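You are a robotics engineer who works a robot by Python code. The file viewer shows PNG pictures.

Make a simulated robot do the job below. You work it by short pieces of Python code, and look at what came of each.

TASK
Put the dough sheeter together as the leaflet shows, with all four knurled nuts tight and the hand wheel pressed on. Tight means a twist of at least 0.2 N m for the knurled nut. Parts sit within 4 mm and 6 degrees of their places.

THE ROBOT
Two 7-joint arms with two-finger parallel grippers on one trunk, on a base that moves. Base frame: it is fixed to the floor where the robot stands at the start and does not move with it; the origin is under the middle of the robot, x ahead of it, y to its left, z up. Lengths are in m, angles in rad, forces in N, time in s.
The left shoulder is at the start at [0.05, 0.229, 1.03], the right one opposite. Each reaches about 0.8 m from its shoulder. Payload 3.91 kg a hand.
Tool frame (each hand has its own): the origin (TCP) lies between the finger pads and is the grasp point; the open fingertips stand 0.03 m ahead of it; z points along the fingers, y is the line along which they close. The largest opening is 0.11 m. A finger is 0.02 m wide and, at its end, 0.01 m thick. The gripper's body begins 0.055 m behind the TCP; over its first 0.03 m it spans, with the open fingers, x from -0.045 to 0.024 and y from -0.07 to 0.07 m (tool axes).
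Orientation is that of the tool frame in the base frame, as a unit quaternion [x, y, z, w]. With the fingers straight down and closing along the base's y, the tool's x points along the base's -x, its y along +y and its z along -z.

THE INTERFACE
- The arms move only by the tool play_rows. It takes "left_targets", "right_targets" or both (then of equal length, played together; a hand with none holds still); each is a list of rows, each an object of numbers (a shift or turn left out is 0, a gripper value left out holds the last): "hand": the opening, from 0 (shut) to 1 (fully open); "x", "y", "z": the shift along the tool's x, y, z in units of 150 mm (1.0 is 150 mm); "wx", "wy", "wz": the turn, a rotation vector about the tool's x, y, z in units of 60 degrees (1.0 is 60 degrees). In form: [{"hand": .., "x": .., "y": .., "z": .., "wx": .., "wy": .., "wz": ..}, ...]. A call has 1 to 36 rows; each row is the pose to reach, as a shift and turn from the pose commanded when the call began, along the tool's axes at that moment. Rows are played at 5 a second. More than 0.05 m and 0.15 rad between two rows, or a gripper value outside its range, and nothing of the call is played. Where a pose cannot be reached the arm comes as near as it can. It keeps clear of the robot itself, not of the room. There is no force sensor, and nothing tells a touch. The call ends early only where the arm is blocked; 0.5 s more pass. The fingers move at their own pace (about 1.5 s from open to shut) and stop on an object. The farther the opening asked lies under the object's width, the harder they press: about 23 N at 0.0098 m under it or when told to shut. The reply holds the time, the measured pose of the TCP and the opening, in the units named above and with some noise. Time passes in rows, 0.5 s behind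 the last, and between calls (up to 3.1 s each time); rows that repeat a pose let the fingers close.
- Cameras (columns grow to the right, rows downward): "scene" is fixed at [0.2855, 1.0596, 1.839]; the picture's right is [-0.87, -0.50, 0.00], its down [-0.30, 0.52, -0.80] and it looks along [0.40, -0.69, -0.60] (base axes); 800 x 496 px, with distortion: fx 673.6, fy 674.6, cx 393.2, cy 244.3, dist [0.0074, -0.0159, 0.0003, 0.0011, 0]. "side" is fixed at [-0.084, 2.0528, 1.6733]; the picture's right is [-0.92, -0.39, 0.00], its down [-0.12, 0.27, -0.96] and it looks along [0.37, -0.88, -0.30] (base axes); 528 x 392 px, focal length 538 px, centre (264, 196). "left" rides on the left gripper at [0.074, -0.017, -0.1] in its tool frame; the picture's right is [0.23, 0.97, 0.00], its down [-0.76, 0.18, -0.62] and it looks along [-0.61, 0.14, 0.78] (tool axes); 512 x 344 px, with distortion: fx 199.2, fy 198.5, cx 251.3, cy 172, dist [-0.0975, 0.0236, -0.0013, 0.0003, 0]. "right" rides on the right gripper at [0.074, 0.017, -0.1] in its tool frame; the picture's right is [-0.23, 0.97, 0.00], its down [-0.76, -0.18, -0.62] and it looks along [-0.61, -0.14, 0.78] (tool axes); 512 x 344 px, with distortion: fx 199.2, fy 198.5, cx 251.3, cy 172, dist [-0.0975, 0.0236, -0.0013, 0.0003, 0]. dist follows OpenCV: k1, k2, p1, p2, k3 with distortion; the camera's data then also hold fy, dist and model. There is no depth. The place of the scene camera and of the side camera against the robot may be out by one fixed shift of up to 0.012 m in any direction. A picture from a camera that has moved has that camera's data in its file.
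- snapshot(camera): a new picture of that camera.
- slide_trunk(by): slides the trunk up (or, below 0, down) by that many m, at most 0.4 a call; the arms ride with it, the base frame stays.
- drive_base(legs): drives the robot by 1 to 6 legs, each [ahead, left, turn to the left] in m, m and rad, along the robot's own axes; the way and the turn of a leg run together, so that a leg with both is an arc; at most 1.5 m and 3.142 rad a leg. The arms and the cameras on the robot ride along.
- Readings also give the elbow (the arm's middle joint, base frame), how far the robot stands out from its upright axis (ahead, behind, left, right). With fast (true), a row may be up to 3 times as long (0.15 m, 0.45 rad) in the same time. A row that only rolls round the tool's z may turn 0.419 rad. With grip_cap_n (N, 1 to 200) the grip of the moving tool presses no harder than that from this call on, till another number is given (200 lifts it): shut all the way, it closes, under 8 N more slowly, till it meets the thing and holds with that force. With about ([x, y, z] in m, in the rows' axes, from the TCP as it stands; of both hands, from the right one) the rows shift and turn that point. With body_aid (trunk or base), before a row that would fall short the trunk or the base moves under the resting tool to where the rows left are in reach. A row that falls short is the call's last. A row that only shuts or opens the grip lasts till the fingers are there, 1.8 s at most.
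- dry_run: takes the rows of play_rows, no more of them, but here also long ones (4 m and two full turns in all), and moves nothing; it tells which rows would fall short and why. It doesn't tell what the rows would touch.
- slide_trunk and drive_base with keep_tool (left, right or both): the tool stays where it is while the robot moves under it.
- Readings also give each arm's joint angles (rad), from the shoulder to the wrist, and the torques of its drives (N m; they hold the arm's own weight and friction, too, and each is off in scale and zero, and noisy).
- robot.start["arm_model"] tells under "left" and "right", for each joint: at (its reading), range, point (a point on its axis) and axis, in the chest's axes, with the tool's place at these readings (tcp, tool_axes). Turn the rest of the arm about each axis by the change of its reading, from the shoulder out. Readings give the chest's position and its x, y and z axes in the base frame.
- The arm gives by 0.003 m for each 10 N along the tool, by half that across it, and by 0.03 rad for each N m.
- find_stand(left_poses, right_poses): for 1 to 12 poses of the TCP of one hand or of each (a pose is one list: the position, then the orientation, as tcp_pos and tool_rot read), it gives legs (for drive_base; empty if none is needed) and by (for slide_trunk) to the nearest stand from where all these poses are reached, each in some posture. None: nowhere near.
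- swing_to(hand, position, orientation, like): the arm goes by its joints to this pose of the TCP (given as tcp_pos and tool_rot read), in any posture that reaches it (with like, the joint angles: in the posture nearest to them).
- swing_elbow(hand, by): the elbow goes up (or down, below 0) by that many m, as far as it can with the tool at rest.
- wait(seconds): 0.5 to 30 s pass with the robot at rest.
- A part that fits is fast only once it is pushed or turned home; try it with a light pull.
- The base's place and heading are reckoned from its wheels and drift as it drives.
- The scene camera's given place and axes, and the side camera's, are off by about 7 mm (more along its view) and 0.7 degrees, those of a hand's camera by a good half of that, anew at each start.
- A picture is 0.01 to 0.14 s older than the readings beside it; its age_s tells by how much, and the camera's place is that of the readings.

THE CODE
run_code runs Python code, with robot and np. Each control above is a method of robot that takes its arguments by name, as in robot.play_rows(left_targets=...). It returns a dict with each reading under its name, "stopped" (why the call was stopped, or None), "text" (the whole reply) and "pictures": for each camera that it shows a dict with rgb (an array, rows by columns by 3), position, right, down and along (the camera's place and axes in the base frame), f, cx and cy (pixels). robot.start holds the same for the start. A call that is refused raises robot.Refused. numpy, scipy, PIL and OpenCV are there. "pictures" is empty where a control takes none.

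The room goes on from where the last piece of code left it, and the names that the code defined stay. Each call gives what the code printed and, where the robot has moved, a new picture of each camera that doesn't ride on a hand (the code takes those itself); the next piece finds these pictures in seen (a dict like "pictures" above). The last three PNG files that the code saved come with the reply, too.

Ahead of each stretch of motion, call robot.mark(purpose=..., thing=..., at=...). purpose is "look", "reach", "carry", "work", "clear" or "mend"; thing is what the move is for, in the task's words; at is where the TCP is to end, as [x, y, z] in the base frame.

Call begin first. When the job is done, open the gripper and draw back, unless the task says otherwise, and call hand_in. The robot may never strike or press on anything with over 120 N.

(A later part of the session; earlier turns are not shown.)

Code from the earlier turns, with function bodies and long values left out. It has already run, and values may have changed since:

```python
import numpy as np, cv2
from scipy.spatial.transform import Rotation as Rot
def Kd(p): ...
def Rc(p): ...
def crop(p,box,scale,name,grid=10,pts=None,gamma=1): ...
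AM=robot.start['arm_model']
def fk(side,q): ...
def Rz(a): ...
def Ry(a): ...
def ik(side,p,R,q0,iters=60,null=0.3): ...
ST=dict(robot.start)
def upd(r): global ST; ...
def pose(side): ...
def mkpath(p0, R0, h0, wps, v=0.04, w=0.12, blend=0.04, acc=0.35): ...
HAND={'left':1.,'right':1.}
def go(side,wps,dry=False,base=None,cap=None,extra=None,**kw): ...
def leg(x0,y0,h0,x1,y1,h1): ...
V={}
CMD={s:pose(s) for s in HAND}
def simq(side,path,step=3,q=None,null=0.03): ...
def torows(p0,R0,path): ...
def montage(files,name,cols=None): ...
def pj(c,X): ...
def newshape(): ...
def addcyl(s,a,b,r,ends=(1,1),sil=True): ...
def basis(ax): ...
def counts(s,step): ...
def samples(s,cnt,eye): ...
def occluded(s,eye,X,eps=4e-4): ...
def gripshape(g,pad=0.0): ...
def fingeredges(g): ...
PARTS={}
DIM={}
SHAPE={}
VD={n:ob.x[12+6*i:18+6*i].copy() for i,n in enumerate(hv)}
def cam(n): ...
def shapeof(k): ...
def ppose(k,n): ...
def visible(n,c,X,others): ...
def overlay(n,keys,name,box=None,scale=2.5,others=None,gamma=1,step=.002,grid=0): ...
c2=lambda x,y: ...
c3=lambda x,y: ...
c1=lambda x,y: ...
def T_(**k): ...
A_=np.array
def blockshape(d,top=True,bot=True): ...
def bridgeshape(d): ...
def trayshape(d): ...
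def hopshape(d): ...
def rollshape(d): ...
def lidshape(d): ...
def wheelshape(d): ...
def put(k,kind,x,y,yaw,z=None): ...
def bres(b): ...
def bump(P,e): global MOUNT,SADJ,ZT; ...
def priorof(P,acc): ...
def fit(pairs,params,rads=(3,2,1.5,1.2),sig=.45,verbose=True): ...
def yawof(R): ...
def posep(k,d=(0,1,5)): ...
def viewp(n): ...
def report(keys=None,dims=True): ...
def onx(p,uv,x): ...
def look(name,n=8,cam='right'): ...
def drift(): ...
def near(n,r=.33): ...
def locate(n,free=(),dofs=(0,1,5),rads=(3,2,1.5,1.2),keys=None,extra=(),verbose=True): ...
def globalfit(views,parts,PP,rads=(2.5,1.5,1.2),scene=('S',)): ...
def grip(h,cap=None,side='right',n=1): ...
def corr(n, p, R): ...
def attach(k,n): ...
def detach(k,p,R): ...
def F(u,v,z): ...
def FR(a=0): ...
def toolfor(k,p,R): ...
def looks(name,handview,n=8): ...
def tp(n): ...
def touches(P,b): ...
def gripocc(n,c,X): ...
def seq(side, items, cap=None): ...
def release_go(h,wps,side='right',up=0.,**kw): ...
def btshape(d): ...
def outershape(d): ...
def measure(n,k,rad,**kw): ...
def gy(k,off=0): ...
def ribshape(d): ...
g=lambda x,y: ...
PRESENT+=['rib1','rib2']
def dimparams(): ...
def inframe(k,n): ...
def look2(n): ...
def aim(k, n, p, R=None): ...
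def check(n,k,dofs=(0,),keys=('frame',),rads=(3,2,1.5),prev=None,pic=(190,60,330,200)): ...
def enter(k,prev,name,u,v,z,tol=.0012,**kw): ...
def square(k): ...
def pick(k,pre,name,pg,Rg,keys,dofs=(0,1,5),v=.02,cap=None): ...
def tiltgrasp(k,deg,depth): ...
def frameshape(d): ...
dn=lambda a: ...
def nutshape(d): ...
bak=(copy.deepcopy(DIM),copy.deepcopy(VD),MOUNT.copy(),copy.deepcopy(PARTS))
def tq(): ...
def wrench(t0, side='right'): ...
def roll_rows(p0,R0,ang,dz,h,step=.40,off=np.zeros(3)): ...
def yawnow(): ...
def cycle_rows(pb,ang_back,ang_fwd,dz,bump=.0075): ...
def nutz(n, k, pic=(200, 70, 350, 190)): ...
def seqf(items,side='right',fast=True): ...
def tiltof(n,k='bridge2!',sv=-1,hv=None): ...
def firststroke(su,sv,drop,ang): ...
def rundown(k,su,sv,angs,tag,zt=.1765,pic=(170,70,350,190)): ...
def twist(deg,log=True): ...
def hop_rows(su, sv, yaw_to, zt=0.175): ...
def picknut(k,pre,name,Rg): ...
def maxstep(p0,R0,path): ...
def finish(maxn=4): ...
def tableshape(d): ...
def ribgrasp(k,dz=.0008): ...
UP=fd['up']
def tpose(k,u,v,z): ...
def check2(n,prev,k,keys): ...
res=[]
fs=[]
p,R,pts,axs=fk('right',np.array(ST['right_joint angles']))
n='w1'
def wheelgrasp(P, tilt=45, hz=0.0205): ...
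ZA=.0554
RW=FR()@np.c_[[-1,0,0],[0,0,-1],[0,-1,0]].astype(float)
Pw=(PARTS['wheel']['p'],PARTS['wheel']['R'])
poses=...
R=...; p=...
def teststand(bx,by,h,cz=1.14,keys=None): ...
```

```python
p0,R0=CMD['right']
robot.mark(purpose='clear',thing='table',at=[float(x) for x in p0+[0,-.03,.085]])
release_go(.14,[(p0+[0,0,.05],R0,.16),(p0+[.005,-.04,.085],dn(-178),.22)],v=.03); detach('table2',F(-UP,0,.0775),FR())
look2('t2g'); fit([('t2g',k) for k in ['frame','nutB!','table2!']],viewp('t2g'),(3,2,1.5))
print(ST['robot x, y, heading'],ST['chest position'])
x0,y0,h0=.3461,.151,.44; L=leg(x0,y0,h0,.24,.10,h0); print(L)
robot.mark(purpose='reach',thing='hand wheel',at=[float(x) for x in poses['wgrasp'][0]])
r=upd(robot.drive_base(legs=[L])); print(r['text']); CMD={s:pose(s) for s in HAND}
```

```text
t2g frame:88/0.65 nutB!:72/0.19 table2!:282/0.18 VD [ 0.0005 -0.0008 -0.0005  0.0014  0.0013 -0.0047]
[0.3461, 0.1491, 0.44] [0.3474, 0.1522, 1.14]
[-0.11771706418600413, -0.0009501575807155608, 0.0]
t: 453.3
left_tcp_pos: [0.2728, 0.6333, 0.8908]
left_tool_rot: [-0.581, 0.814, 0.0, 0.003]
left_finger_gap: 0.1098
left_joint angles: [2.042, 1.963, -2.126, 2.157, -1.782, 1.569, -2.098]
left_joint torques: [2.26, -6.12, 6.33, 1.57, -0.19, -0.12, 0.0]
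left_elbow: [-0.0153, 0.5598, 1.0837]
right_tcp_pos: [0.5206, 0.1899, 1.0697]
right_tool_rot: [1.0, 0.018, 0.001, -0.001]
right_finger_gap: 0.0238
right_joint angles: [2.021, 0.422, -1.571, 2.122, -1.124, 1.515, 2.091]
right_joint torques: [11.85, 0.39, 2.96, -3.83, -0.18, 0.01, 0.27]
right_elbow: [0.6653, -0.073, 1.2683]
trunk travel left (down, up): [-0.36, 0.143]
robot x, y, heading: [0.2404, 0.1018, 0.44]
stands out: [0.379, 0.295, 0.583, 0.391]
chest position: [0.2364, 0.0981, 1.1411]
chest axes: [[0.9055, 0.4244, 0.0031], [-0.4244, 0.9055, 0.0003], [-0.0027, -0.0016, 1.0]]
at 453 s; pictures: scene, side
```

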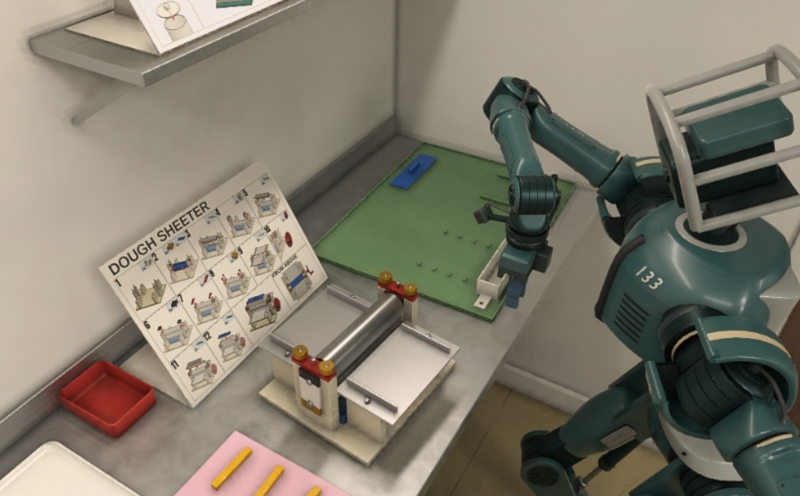

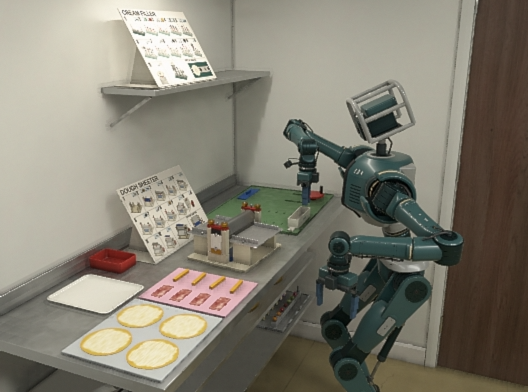

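```python
look2('wl0'); overlay('wl0',PRESENT,'b.png',scale=2.2)
ps=[robot.snapshot(camera='right')['pictures']['right'] for i in range(12)]
print(np.std([q['position'] for q in ps],0),np.mean([q['position'] for q in ps],0), CMD['right'][0]+CMD['right'][1]@A_([.074,.017,-.1]))
pg,Rg=wheelgrasp(Pw); p0,R0=CMD['right']; ppre=pg-Rg[:,2]*.04
Rm=Rot.from_matrix(R0)*Rot.from_rotvec(.45*Rot.from_matrix(R0.T@Rg).as_rotvec())
wps=[(A_([.665,-.02,1.065]),Rm.as_matrix(),.3),(pg-Rg[:,2]*.10+[.012,0,.01],Rg,.34),(ppre,Rg,.34,.6)]
path=mkpath(p0,R0,HAND['right'],wps,v=.04,w=.13,blend=.08); t=robot.dry_run(right_targets=torows(p0,R0,path))['text']; print(t,len(path),maxstep(p0,R0,path)); simq('right',path,2)
```

```text
[0. 0. 0.] [0.5931 0.1733 1.1698] [0.595  0.1754 1.1698]
right hand would fall short: row 12, 13, 14, 15, 16, 17, 18, 19, 20, 21 (row 12: joint 3, 6 at its end (1 is at the shoulder); short by 0.018 m and 0.052 rad; another posture of the arm reaches the last pose; with body_aid the robot looks for a place from which the rows are in reach) 21 (np.float64(0.040437188969491625), np.float64(0.12793970116164843))
[0.524 0.185 1.07 ] e 0.0000 [ 2.03  0.44 -1.59  2.12 -1.11  1.51  2.05] elb [ 0.66 -0.08  1.27]
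[0.553 0.143 1.069] e 0.0000 [ 2.02  0.59 -1.61  2.14 -1.07  1.6   1.77] elb [ 0.66 -0.13  1.26]
[0.595 0.082 1.067] e 0.0000 [ 2.01  0.77 -1.66  2.14 -1.06  1.75  1.37] elb [ 0.66 -0.18  1.24]
[0.635 0.02  1.065] e 0.0000 [ 2.03  0.92 -1.74  2.11 -1.12  1.91  0.96] elb [ 0.64 -0.22  1.23]
[ 0.655 -0.047  1.059] e 0.0017 [ 2.12  1.07 -1.89  2.15 -1.22  2.01  0.57] elb [ 0.62 -0.27  1.22]
[ 0.651 -0.12   1.046] e 0.0168 [ 2.44  1.24 -2.28  2.27 -1.37  2.01  0.2 ] elb [ 0.58 -0.31  1.22]
[ 0.641 -0.195  1.032] e 0.1356 [ 2.67  1.55 -2.47  2.4  -1.68  2.01 -0.22] elb [ 0.53 -0.36  1.15]
[ 0.63  -0.271  1.018] e 0.0343 [ 1.4   1.91 -1.34  2.48 -2.02  2.01 -0.77] elb [ 0.43 -0.39  1.16]
[ 0.623 -0.336  0.996] e 0.0000 [ 1.2   2.18 -1.4   2.48 -2.24  1.69 -1.08] elb [ 0.36 -0.39  1.2 ]
[ 0.622 -0.365  0.967] e 0.0000 [ 1.1   2.23 -1.49  2.41 -2.34  1.51 -1.05] elb [ 0.35 -0.39  1.22]
[ 0.622 -0.375  0.954] e 0.0000 [ 1.03  2.22 -1.51  2.38 -2.37  1.43 -1.01] elb [ 0.36 -0.38  1.23]
at 453 s; pictures: scene, side, b.png
```

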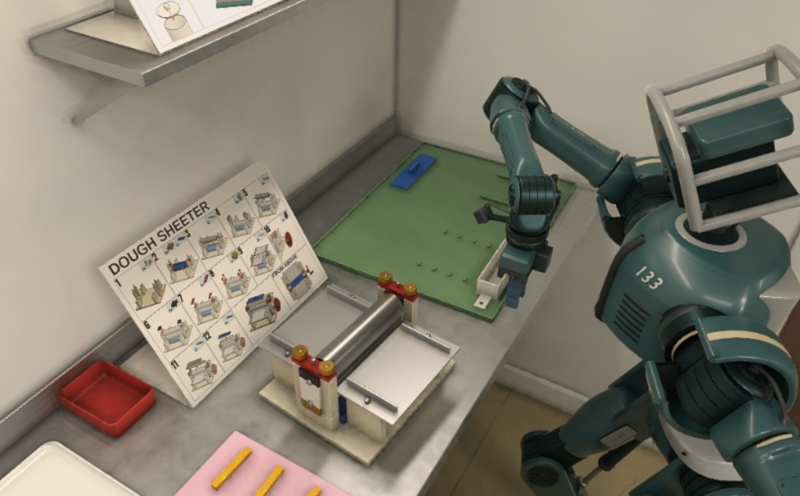

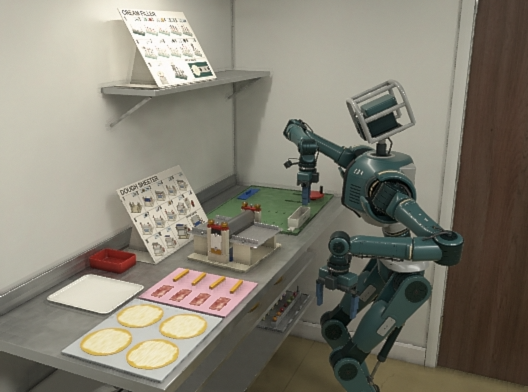

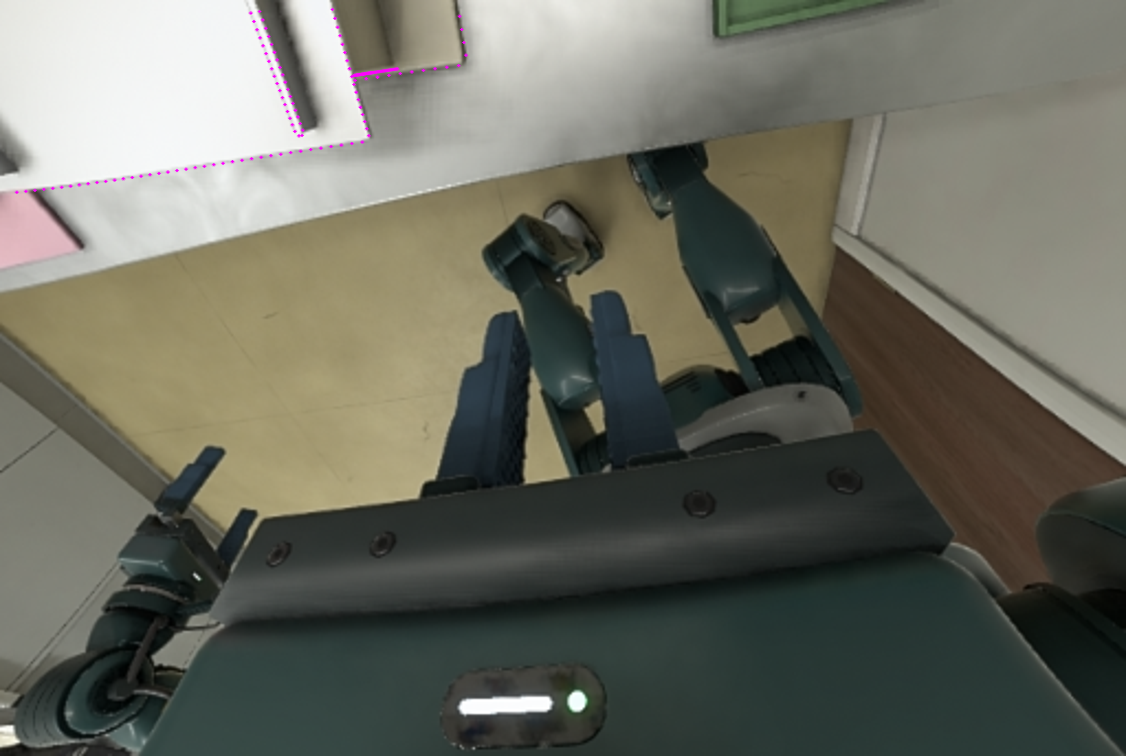

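```python
def lean(deg):  # the grasp orientation, leaning only by deg
    return wheelgrasp(Pw,deg)[1]
wps=[(A_([.665,-.04,1.045]),dn(-125),.3),(A_([.655,-.25,1.005]),Rz(np.radians(-12))@lean(8),.34),(ppre+[.002,.015,.02],lean(38),.34),(ppre,Rg,.34,.6)]
path=mkpath(p0,R0,HAND['right'],wps,v=.04,w=.13,blend=.08); t=robot.dry_run(right_targets=torows(p0,R0,path))['text']; print(t,len(path),maxstep(p0,R0,path)); simq('right',path,2)
```

```text
every row is in reach 22 (np.float64(0.03752073895434547), np.float64(0.12653401411218124))
[0.524 0.185 1.069] e 0.0000 [ 2.03  0.44 -1.58  2.13 -1.12  1.51  2.05] elb [ 0.66 -0.08  1.27]
[0.551 0.142 1.065] e 0.0000 [ 2.02  0.63 -1.6   2.22 -1.14  1.54  1.79] elb [ 0.66 -0.14  1.25]
[0.59  0.079 1.058] e 0.0000 [ 1.99  0.9  -1.61  2.29 -1.18  1.62  1.35] elb [ 0.65 -0.22  1.23]
[0.63  0.016 1.051] e 0.0000 [ 1.96  1.16 -1.62  2.29 -1.24  1.7   0.85] elb [ 0.62 -0.28  1.2 ]
[ 0.655 -0.051  1.042] e 0.0000 [ 1.94  1.39 -1.62  2.27 -1.31  1.78  0.35] elb [ 0.57 -0.33  1.17]
[ 0.661 -0.122  1.029] e 0.0000 [ 1.9   1.6  -1.59  2.27 -1.4   1.86 -0.12] elb [ 0.52 -0.37  1.14]
[ 0.657 -0.195  1.015] e 0.0000 [ 1.81  1.82 -1.53  2.25 -1.51  1.9  -0.62] elb [ 0.46 -0.39  1.13]
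[ 0.65  -0.259  1.001] e 0.0000 [ 1.66  1.98 -1.46  2.25 -1.66  1.85 -1.03] elb [ 0.41 -0.4   1.13]
[ 0.637 -0.316  0.986] e 0.0000 [ 1.47  2.13 -1.45  2.31 -1.91  1.73 -1.19] elb [ 0.36 -0.4   1.16]
[ 0.624 -0.361  0.969] e 0.0000 [ 1.3   2.24 -1.53  2.37 -2.22  1.55 -1.21] elb [ 0.33 -0.39  1.19]
[ 0.622 -0.374  0.956] e 0.0000 [ 1.18  2.23 -1.58  2.38 -2.37  1.49 -1.09] elb [ 0.34 -0.39  1.21]
[ 0.622 -0.375  0.954] e 0.0000 [ 1.14  2.22 -1.57  2.38 -2.39  1.48 -1.06] elb [ 0.35 -0.39  1.21]
at 453 s; pictures: scene, side
```

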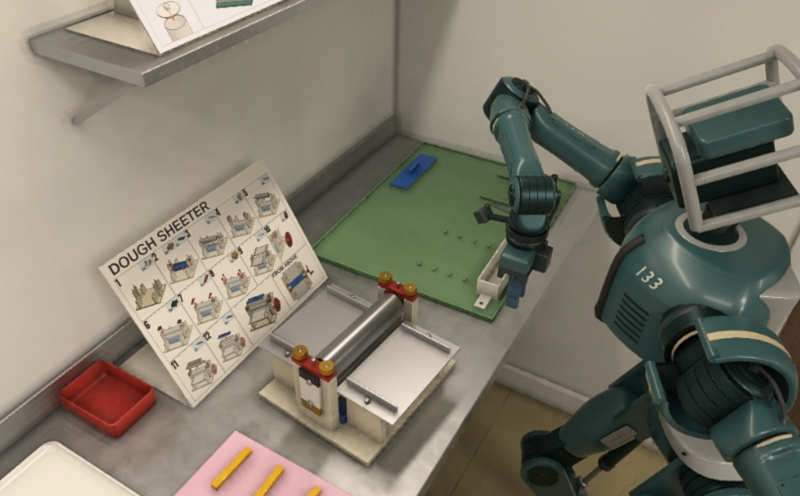

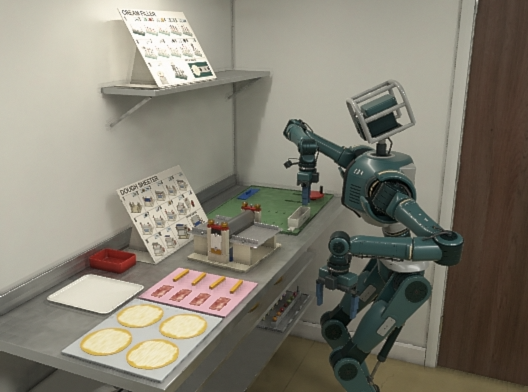

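```python
ppre=pg-Rg[:,2]*.048
wps=[(A_([.665,-.04,1.045]),dn(-125),.3),(A_([.655,-.25,1.005]),Rz(np.radians(-12))@lean(8),.34),(ppre+[.002,.015,.02],lean(38),.34),(ppre,Rg,.34,.6)]
robot.mark(purpose='reach',thing='hand wheel',at=[float(x) for x in pg])
r=go('right',wps,v=.04,w=.13,blend=.08); drift(); tq(); print(ST['right_joint angles'],ST['right_elbow'],ST['chest position'],ST['chest axes'])
look2('wla'); looks('wlas','wla',16); crop(V['wla'],(100,60,400,260),4,'a.png',grid=20,gamma=.8); overlay('wla',PRESENT,'b.png',(100,60,400,260),4)
```

```text
reading-cmd mm [ 1.3  1.  -0. ] mrad [-2.   7.   3.4]
q7 -1.140 torques [-3.53, 2.52, 3.25, -0.22, -0.64, 0.4, 0.31] gap 0.0369
[1.293, 2.234, -1.627, 2.409, -2.398, 1.567, -1.14] [0.3368, -0.3922, 1.1868] [0.2395, 0.0999, 1.1402] [[0.9055, 0.4244, 0.0], [-0.4244, 0.9055, 0.0], [0.0001, 0.0, 1.0]]
at 458 s; pictures: scene, side, a.png, b.png
```

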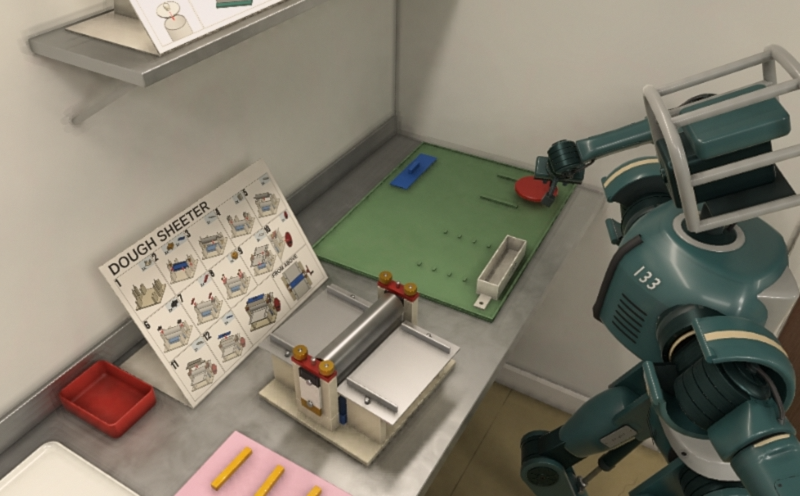

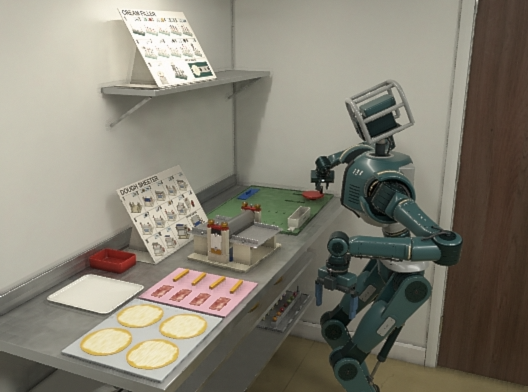

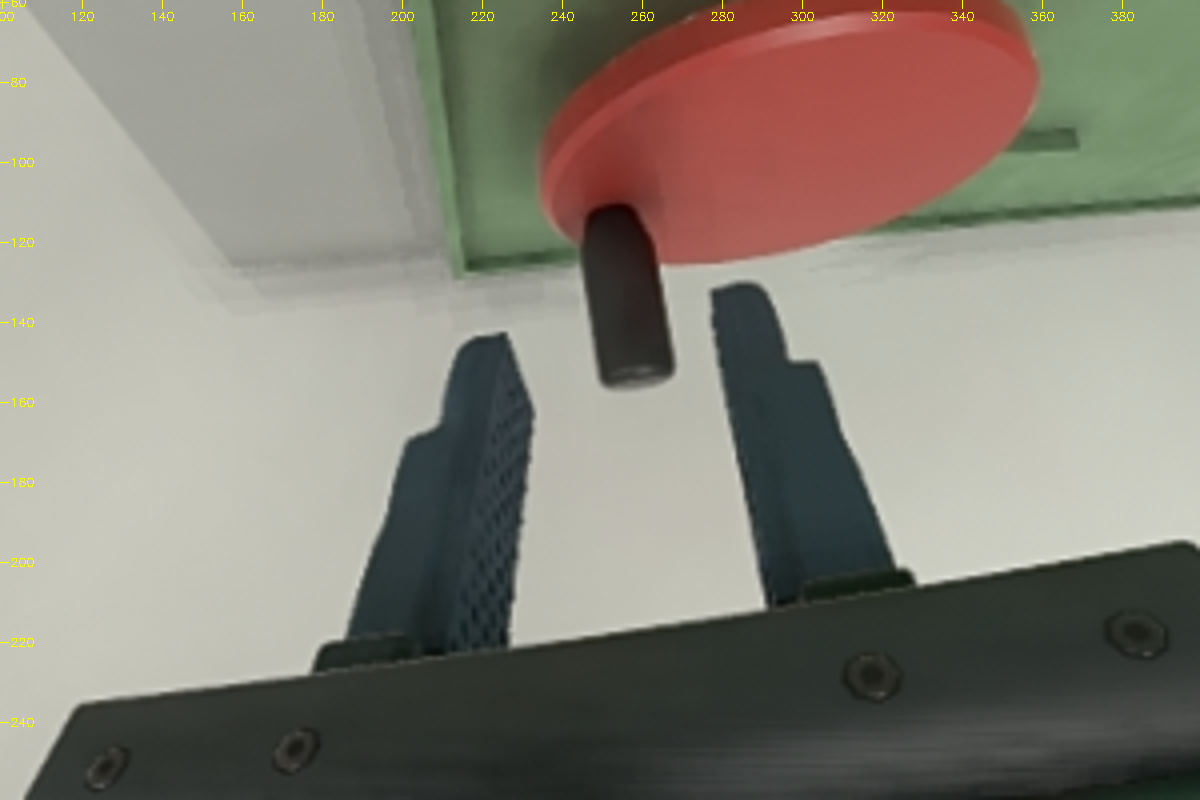

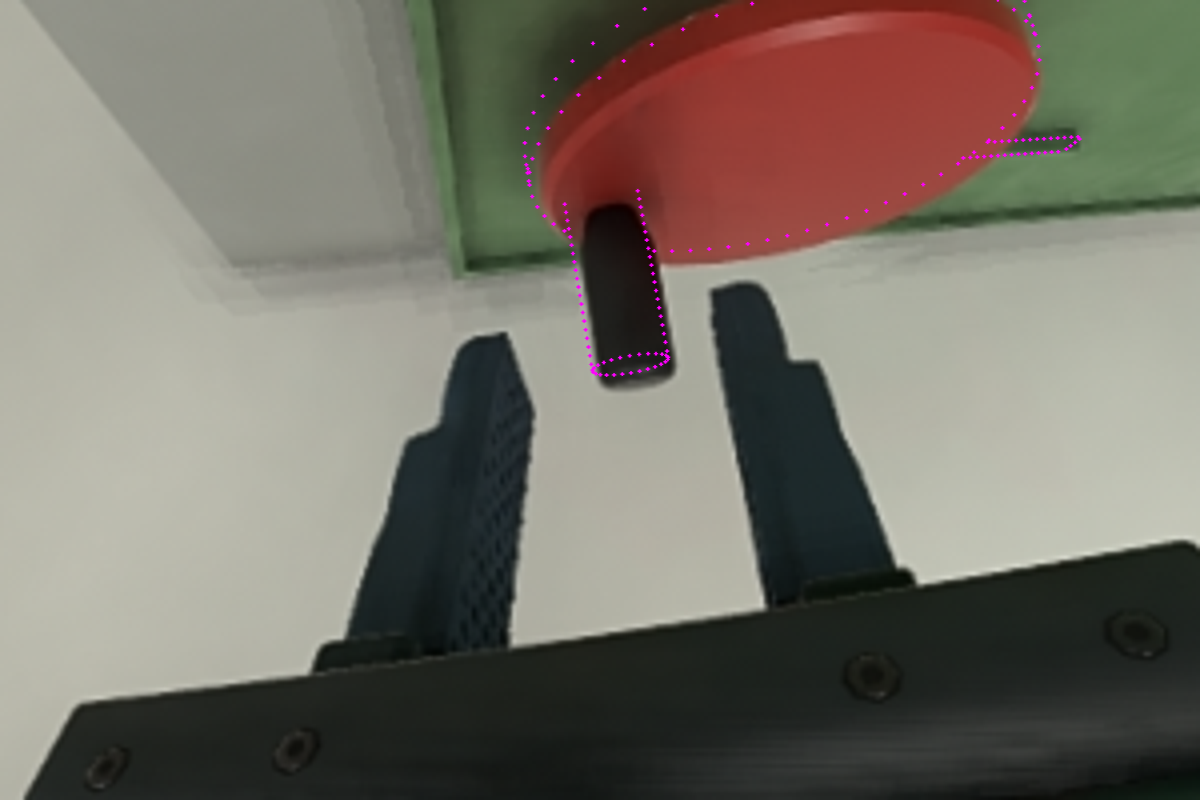

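```python
def wheelshape(d):
    s=newshape(); ez=A_([0,0,1.]); addcyl(s,(0,0,d['z0']+.001),(0,0,d['z1']-.001),d['r'])
    addcyl(s,(d['e'],0,d['z1']+.012),(d['e'],0,d['z2']),d['rh'],(0,1)); addcyl(s,(0,0,0),(0,0,d['z0']),d['rb'],(1,0)); return s
SHAPE['wheel']=wheelshape
DIM['wheel'].update(z0=.025,z1=.033,z2=.073,r=.055,e=.04,rh=.008)
PARTS['wheel']['p']=A_([.673,-.402,.8666]); V['wla']['sp']=(.003,.006); VD['wla']=A_([.0013,.001,0,-.002,.007,.003])
looks('wlas','wla',32)
vs=['wla','n3a','w2','n3b']
fit([(n,'wheel') for n in vs+['wlas']],posep('wheel',(0,1,2,5)),(6,5,4,3))
dz=PARTS['wheel']['p'][2]-.8666; PARTS['wheel']['p'][2]=.8666
for k in ('z0','z1','z2'): DIM['wheel'][k]+=dz
dims=['z0','z1','z2','r','e','rh']
pairs=[(n,'wheel') for n in vs+['wlas']]+[('wla','rib2'),('wla','rib1'),('n3a','nutC'),('n3a','nutD'),('n3a','table1')]
acc,sd=fit(pairs,viewp('wla')+viewp('n3a')+viewp('w2')+posep('wheel')+[('dim',('wheel',),d) for d in dims],(3,2,1.5,1.5))
print({d:(round(float(DIM['wheel'][d])*1000,2),round(float(s)*1000,2)) for d,s in zip(dims,sd[-6:])}); report(['wheel'],False)
overlay('wla',['wheel','rib1','rib2'],'a.png',(200,20,390,180),6,gamma=.8); overlay('n3a',['wheel'],'b.png',(30,165,180,275),6); overlay('wlas',['wheel'],'c.png',(500,160,580,220),12,step=.005)
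```

```text
wla wheel:135/0.51 VD [ 0.0013  0.001   0.     -0.002   0.007   0.003 ]
n3a wheel:86/1.01 VD [-0.0006 -0.0001 -0.0008 -0.0033 -0.0019 -0.0011]
w2 wheel:89/1.03 VD [ 0.0007  0.0002 -0.0007 -0.0007 -0.0023 -0.0008]
n3b wheel:77/1.16 VD [-0.      0.0011 -0.0008  0.0004 -0.0004 -0.0018]
wlas wheel:51/0.79 VD None
wla wheel:132/0.20 rib2:19/0.28 rib1:35/0.50 VD [ 0.001  -0.0029 -0.001   0.0036  0.0041 -0.0088]
n3a wheel:77/0.57 nutC:83/0.31 nutD:68/0.17 table1:166/0.18 VD [ 0.0005  0.0002  0.0001 -0.0131  0.0045 -0.0008]
w2 wheel:70/0.26 VD [ 0.0003 -0.0003  0.0002 -0.0026 -0.0003  0.0034]
n3b wheel:52/0.40 VD [-0.      0.0011 -0.0008  0.0004 -0.0004 -0.0018]
wlas wheel:41/0.50 VD None
{'z0': (22.77, 0.32), 'z1': (31.79, 0.31), 'z2': (71.63, 0.29), 'r': (53.8, 0.24), 'e': (38.93, 0.25), 'rh': (8.46, 0.09)}
   wheel [ 0.6733 -0.4042  0.8666] yaw -167.31
at 458 s; pictures: a.png, b.png, c.png
```

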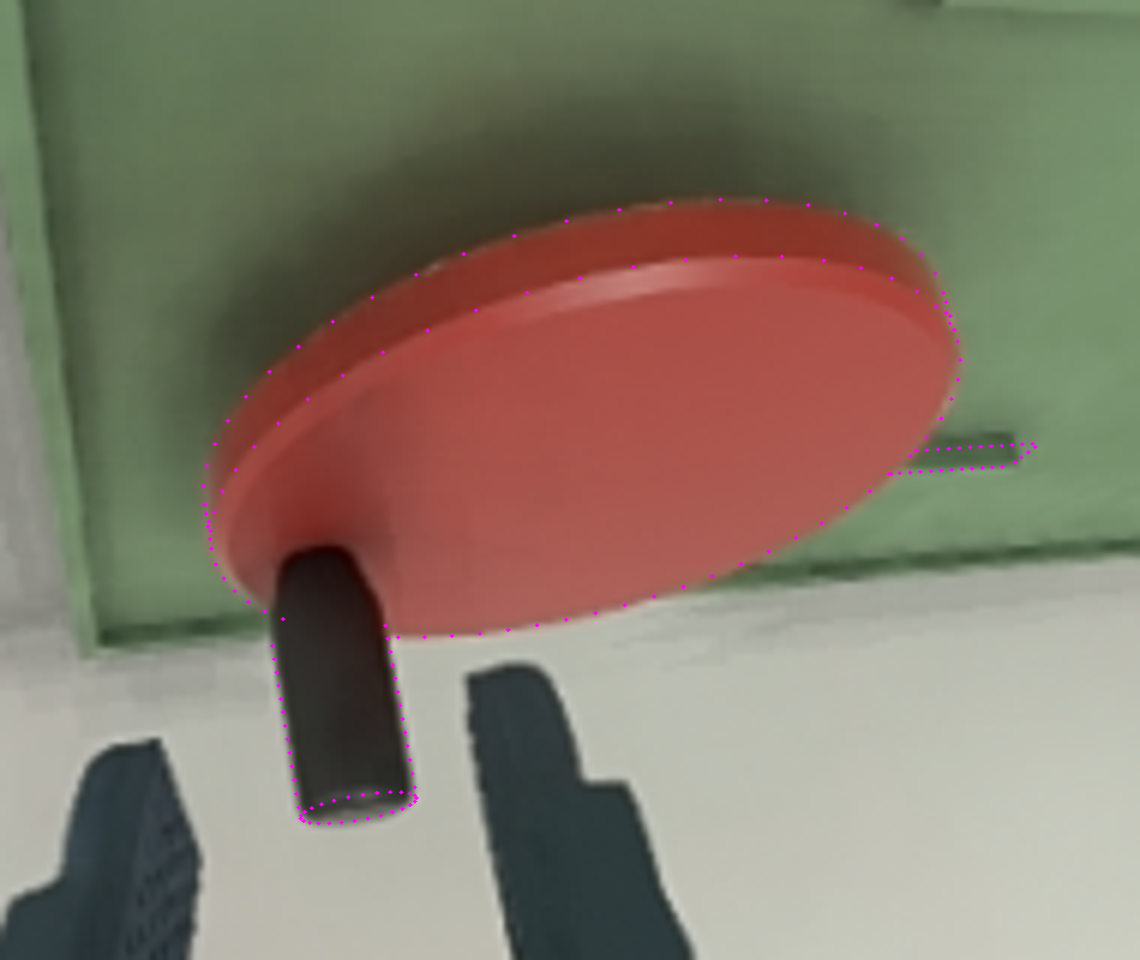

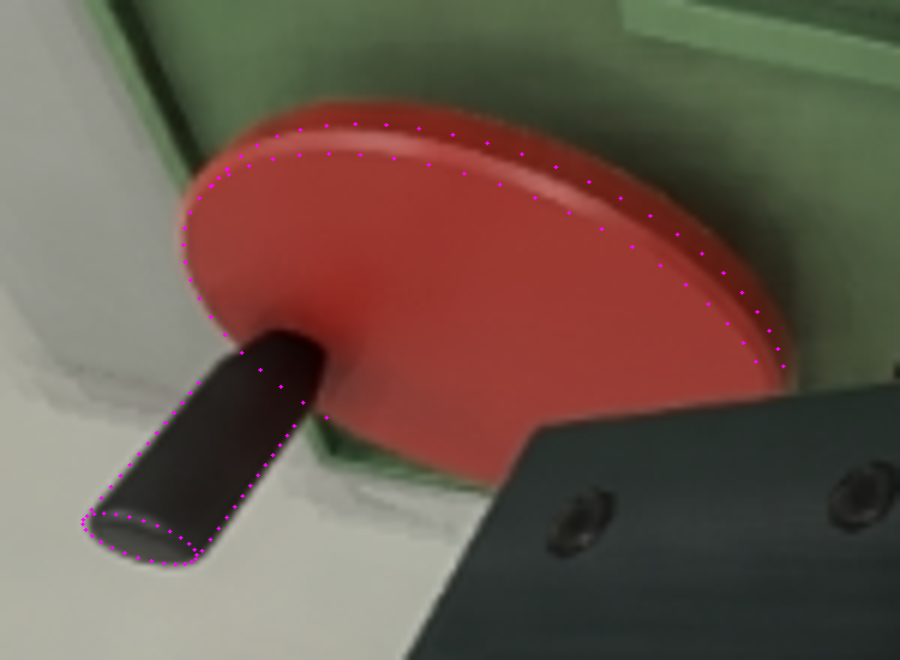

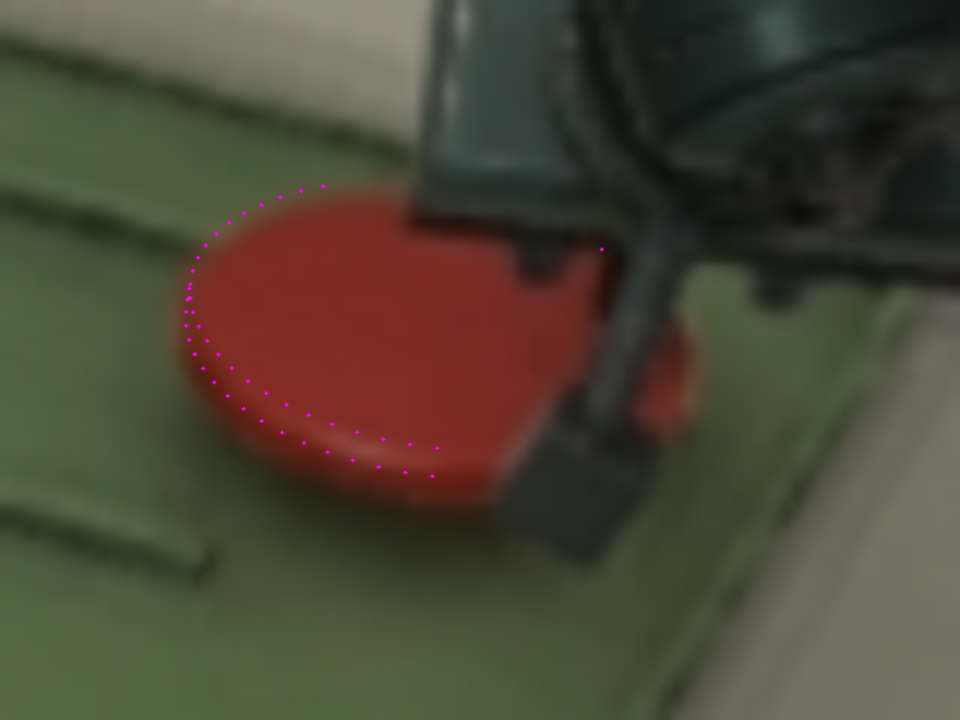

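```python
from scipy.optimize import least_squares
from scipy.spatial import ConvexHull
from skimage import measure as _m if False else None
```

```text
Traceback (most recent call last):
  File "code166", line 3
    from skimage import measure as _m if False else None
                                      ^^
SyntaxError: invalid syntax
at 458 s; pictures: none, as the robot has not moved
```

```python
from scipy.optimize import least_squares
from scipy.spatial import ConvexHull
from scipy.ndimage import map_coordinates
DIM['wheel'].update(z0=.022,z1=.031,z2=.071,r=.055,e=.04,rh=.0083,c=.002)
def wheelshape(d):
    s=newshape(); addcyl(s,(0,0,d['z0']),(0,0,d['z1']-d['c']),d['r']); s['circ'].append((A_([0,0,d['z1']]),A_([0,0,1.]),d['r']-d['c']))
    addcyl(s,(d['e'],0,d['z1']+.012),(d['e'],0,d['z2']),d['rh'],(0,1)); addcyl(s,(0,0,0),(0,0,d['z0']),d['rb'],(1,0)); return s
SHAPE['wheel']=wheelshape
TH=np.linspace(0,2*np.pi,180,endpoint=False)
def ring(x,z,r): return np.c_[x+r*np.cos(TH),r*np.sin(TH),np.full(len(TH),z)]
def wsil(n,k,part):
    d=DIM['wheel']; p,R=ppose(k,n); c=cam(n)
    X=np.vstack([ring(0,d['z0'],d['r']),ring(0,d['z1']-d['c'],d['r']),ring(0,d['z1'],d['r']-d['c'])]) if part=='disc' else np.vstack([ring(d['e'],d['z1']+.002,d['rh']),ring(d['e'],d['z2']-.001,d['rh']),ring(d['e'],d['z2'],d['rh']-.001)])
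    Y=(X@R.T+p-c['position'])@Rc(c); U=Y[:,:2]/Y[:,2:]; h=ConvexHull(U); return U,h,X
def wmeasure(n,k,rad):
    c=cam(n); im=c['rgb']; p,R=ppose(k,n); K,dd=Kd(c); out=[]; d=DIM['wheel']
    for part in ('disc','handle'):
        U,h,X=wsil(n,k,part); v=h.vertices; P=pj(c,X[v]@R.T+p); Xv=X[v]; pts=[]; Xs=[]; ns=[]; cen=P.mean(0)
        for i in range(len(v)):
            a,b=P[i],P[(i+1)%len(v)]; L=np.linalg.norm(b-a); m=max(1,int(L/2)); t=(b-a)/max(L,1e-9); nn=A_([t[1],-t[0]]); nn*=np.sign(nn@(a-cen))
            for j in range(m): s=(j+.5)/m; pts.append(a+s*(b-a)); Xs.append(Xv[i]+s*(Xv[(i+1)%len(v)]-Xv[i])); ns.append(nn)
        pts,Xs,ns=map(np.array,(pts,Xs,ns)); ok=~gripocc(n,c,Xs@R.T+p)&(pts[:,0]>4)&(pts[:,1]>4)&(pts[:,0]<im.shape[1]-5)&(pts[:,1]<im.shape[0]-5)
        if part=='handle': ok&=Xs[:,2]>d['z1']+.014
        s=np.arange(-rad-1.5,rad+1.51,.25); Q=pts[:,None]+ns[:,None]*s[None,:,None]
        C=np.stack([map_coordinates(im[...,ch],[Q[...,1],Q[...,0]],order=1,mode='nearest') for ch in range(3)],-1)
        f=(C[...,0]-C[...,1]) if part=='disc' else -C[...,0]-C[...,1]
        g=-(f[:,4:]-f[:,:-4]); sm=s[2:-2]; res=[]
        for i in np.where(ok)[0]:
            j=np.argmax(g[i]*(abs(sm)<=rad))
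            if g[i,j]<(12 if part=='disc' else 20): continue
            lo,hi=max(0,j-6),min(len(sm),j+7); w=np.clip(g[i,lo:hi]-.3*g[i,j],0,None); t=(w@sm[lo:hi])/w.sum()
            cin=C[i,max(0,j+2-8)]; cout=C[i,min(len(s)-1,j+2+8)]
            if part=='disc' and (cin[0]<1.35*cin[1] or cout[0]>1.35*cout[1] or cout.max()<45): continue
            if part=='handle' and cin.max()>110: continue
            res.append(pts[i]+t*ns[i])
        if len(res)>3: out.append((n,k,part,cv2.undistortPoints(np.array(res).reshape(-1,1,2),K,A_(dd)).reshape(-1,2),np.array(res)))
    return out
def wres(m):
    n,k,part,U0,_=m; U,h,X=wsil(n,k,part); return (U0@h.equations[:,:2].T+h.equations[:,2]).max(1)*V[n]['f']
def wfit(views,params,rads=(4,2.5,2),others=(),verbose=True):
    acc=np.zeros(len(params))
    for rad in rads:
        M=sum([wmeasure(n,k,rad) for n,k in views],[]); B=[b for b in (measure(n,k,min(rad,2.5)) for n,k in others) if b]
        def allr(): return np.concatenate([wres(m) for m in M]+[bres(b)*np.sqrt(b['w']) for b in B])
        for it in range(3):
            r0=allr(); J=np.zeros((len(r0),len(params)))
            for j,P in enumerate(params): bump(P,1e-5); J[:,j]=(allr()-r0)/1e-5; bump(P,-1e-5)
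            pr=[priorof(P,a) for P,a in zip(params,acc)]; w=1/.45**2/2/(1+(r0/(.2*rad))**2)
            Hh=np.diag([1/s**2 for v,s in pr])+J.T@(J*w[:,None]); dx=-np.linalg.solve(Hh,A_([v/s**2 for v,s in pr])+J.T@(w*r0))
            for P,e in zip(params,dx): bump(P,e)
            acc+=dx
    if verbose:
        for m in M: print(m[0],m[2],len(m[3]),'%.2f'%np.median(abs(wres(m))),end=' | ')
        for b in B: print(b['n'],b['k'],len(b['idx']),'%.2f'%np.median(abs(bres(b))),end=' | ')
        print()
    return acc,np.sqrt(np.diag(np.linalg.inv(Hh)))
VD['n3a']=A_([-.0006,-.0001,-.0008,-.0033,-.0019,-.0011]); VD['w2']=bak[1]['w2'].copy(); VD['wla']=A_([.0013,.001,0,-.002,.007,.003])
PARTS['wheel']['p']=A_([.6735,-.4005,.8666]); PARTS['wheel']['R']=Rz(np.radians(-165))
old=[(n,'wheel') for n in ['n3a','n3b','w2','t2fs','S']]
dims=['z0','z1','z2','r','e','rh']
acc,sd=wfit(old,posep('wheel')+[('dim',('wheel',),d) for d in dims],(4,3,2))
print({d:(round(float(DIM['wheel'][d])*1000,2),round(float(s)*1000,2)) for d,s in zip(dims,sd[-6:])}); report(['wheel'],False)
wfit([('wla','wheel')],viewp('wla'),(6,4,2)); print(VD['wla'])
acc,sd=wfit(old+[('wla','wheel'),('wlas','wheel')],viewp('wla')+viewp('n3a')+viewp('n3b')+viewp('w2')+posep('wheel')+[('dim',('wheel',),d) for d in dims],(3,2,2),others=[('n3a','table1'),('n3b','table1'),('n3a','nutD'),('n3a','nutC')])
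print({d:(round(float(DIM['wheel'][d])*1000,2),round(float(s)*1000,2)) for d,s in zip(dims,sd[-6:])}); report(['wheel'],False); print(VD['wla'])
overlay('wla',['wheel','rib1','rib2'],'a.png',(200,20,390,180),6,gamma=.8); overlay('n3a',['wheel'],'b.png',(30,165,180,275),6); overlay('t2fs',['wheel'],'c.png',(500,160,580,220),12,step=.005)
```

```text
n3a disc 83 0.13 | n3a handle 119 0.18 | n3b disc 78 0.37 | n3b handle 124 0.23 | w2 disc 104 0.32 | w2 handle 105 0.34 | t2fs disc 23 0.61 | S disc 133 0.40 | S handle 100 0.71 | 
{'z0': (18.39, 0.27), 'z1': (27.59, 0.31), 'z2': (67.24, 0.17), 'r': (55.49, 0.24), 'e': (42.11, 0.5), 'rh': (8.75, 0.06)}
   wheel [ 0.6724 -0.4032  0.8666] yaw -161.41
wla disc 162 0.32 | wla handle 119 0.21 | 
[-0.0041  0.0044 -0.0035  0.0014 -0.0055 -0.0061]
n3a disc 83 0.10 | n3a handle 119 0.09 | n3b disc 80 0.14 | n3b handle 125 0.20 | w2 disc 108 0.09 | w2 handle 106 0.11 | t2fs disc 22 0.33 | t2fs handle 7 1.15 | S disc 132 0.13 | S handle 100 0.24 | wla disc 162 0.10 | wla handle 121 0.15 | wlas disc 62 0.13 | n3a table1 167 0.18 | n3b table1 152 0.14 | n3a nutD 70 0.22 | n3a nutC 82 0.91 | 
{'z0': (20.12, 0.25), 'z1': (29.25, 0.27), 'z2': (69.64, 0.22), 'r': (54.77, 0.14), 'e': (39.91, 0.15), 'rh': (8.53, 0.05)}
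   wheel [ 0.6731 -0.4021  0.8666] yaw -162.69
[-0.001   0.0028 -0.0023 -0.0062  0.0092  0.0029]
at 458 s; pictures: a.png, b.png, c.png
```

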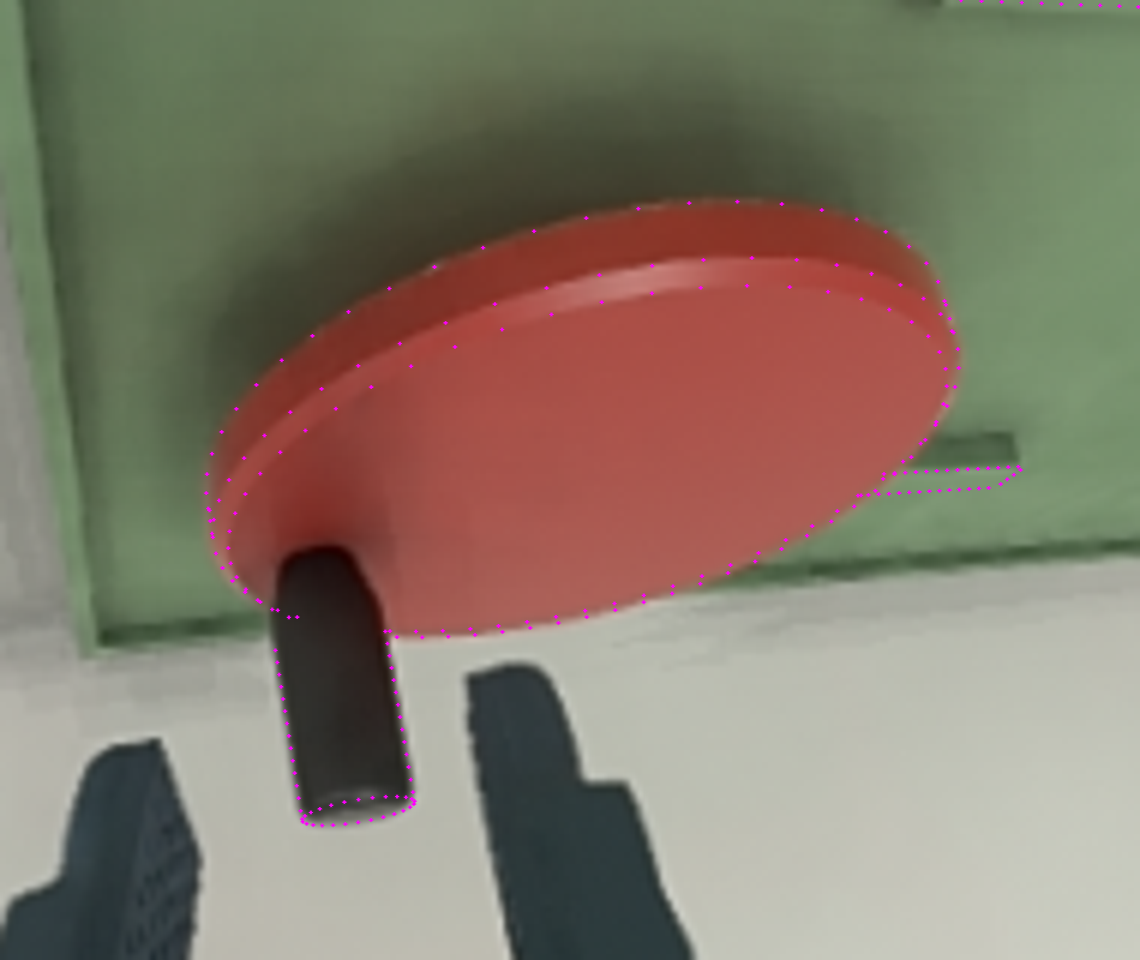

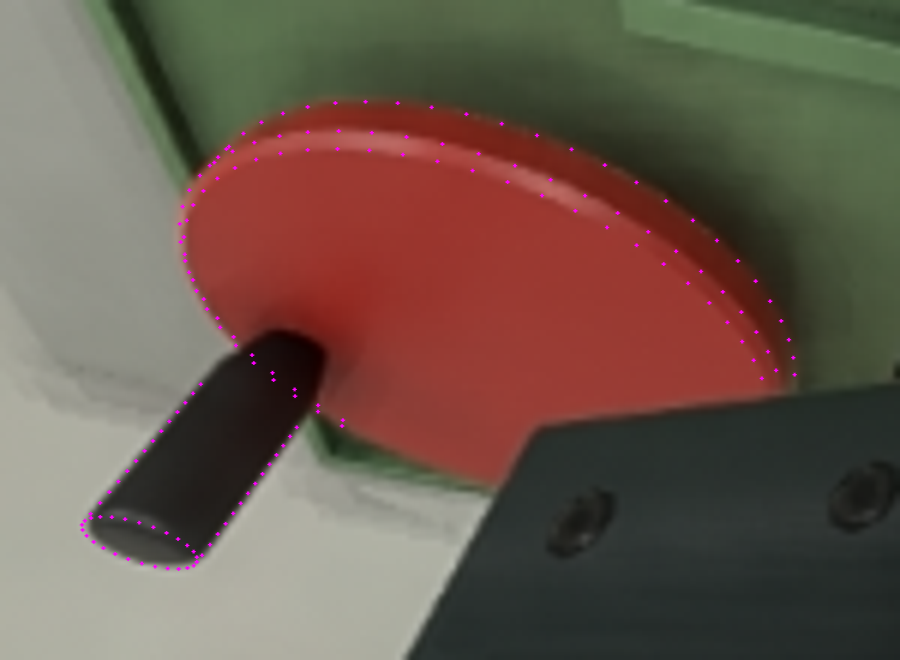

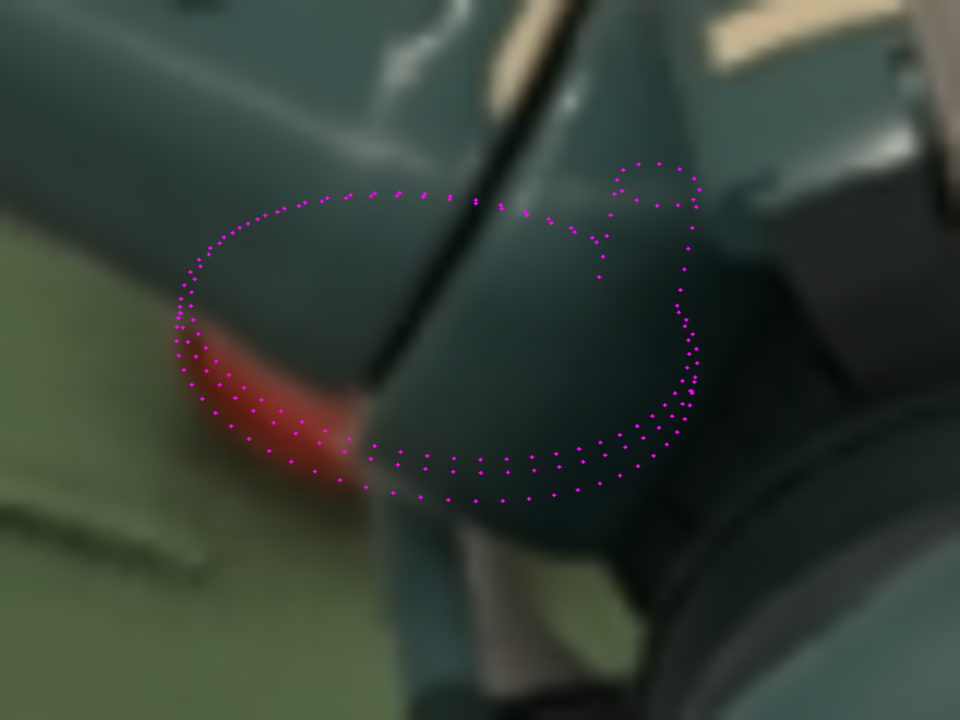

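```python
Pw=(PARTS['wheel']['p'],PARTS['wheel']['R']); pg,Rg=wheelgrasp(Pw,45,.0215)
p,R=corr('wla',pg,Rg); print(CMD['right'][1].T@(p-CMD['right'][0]))
robot.mark(purpose='reach',thing='hand wheel',at=[float(x) for x in pg])
p0,R0=CMD['right']; go('right',[(p-R[:,2]*.025,R,.32),(p,R,.27)],v=.014,extra=[0.]); drift(); tq()
look2('wlb'); V['wlb']['sp']=(.003,.006); VD['wlb']=VD['wla'].copy(); wfit([('wlb','wheel')],viewp('wlb'),(4,3,2)); print(VD['wlb']); attach('wheel','wlb')
overlay('wlb',['wheel@'],'a.png',(180,20,420,200),5,gamma=.8); T0=np.array(ST['right_joint torques'])
```

```text
[-0.0068  0.0008  0.0482]
reading-cmd mm [ 0.1 -2.  -0.5] mrad [-0.6  3.2  3.4]
q7 -1.150 torques [-3.28, 2.61, 3.19, -0.08, -0.55, 0.41, 0.25] gap 0.0173
wlb disc 174 0.08 | wlb handle 64 0.05 | 
[-0.0005  0.0012 -0.0024 -0.0092  0.0145 -0.0003]
wheel in tool [0.037  0.0403 0.0493] [ 1.7563 -1.7578 -0.7227]
at 460 s; pictures: scene, side, a.png
```

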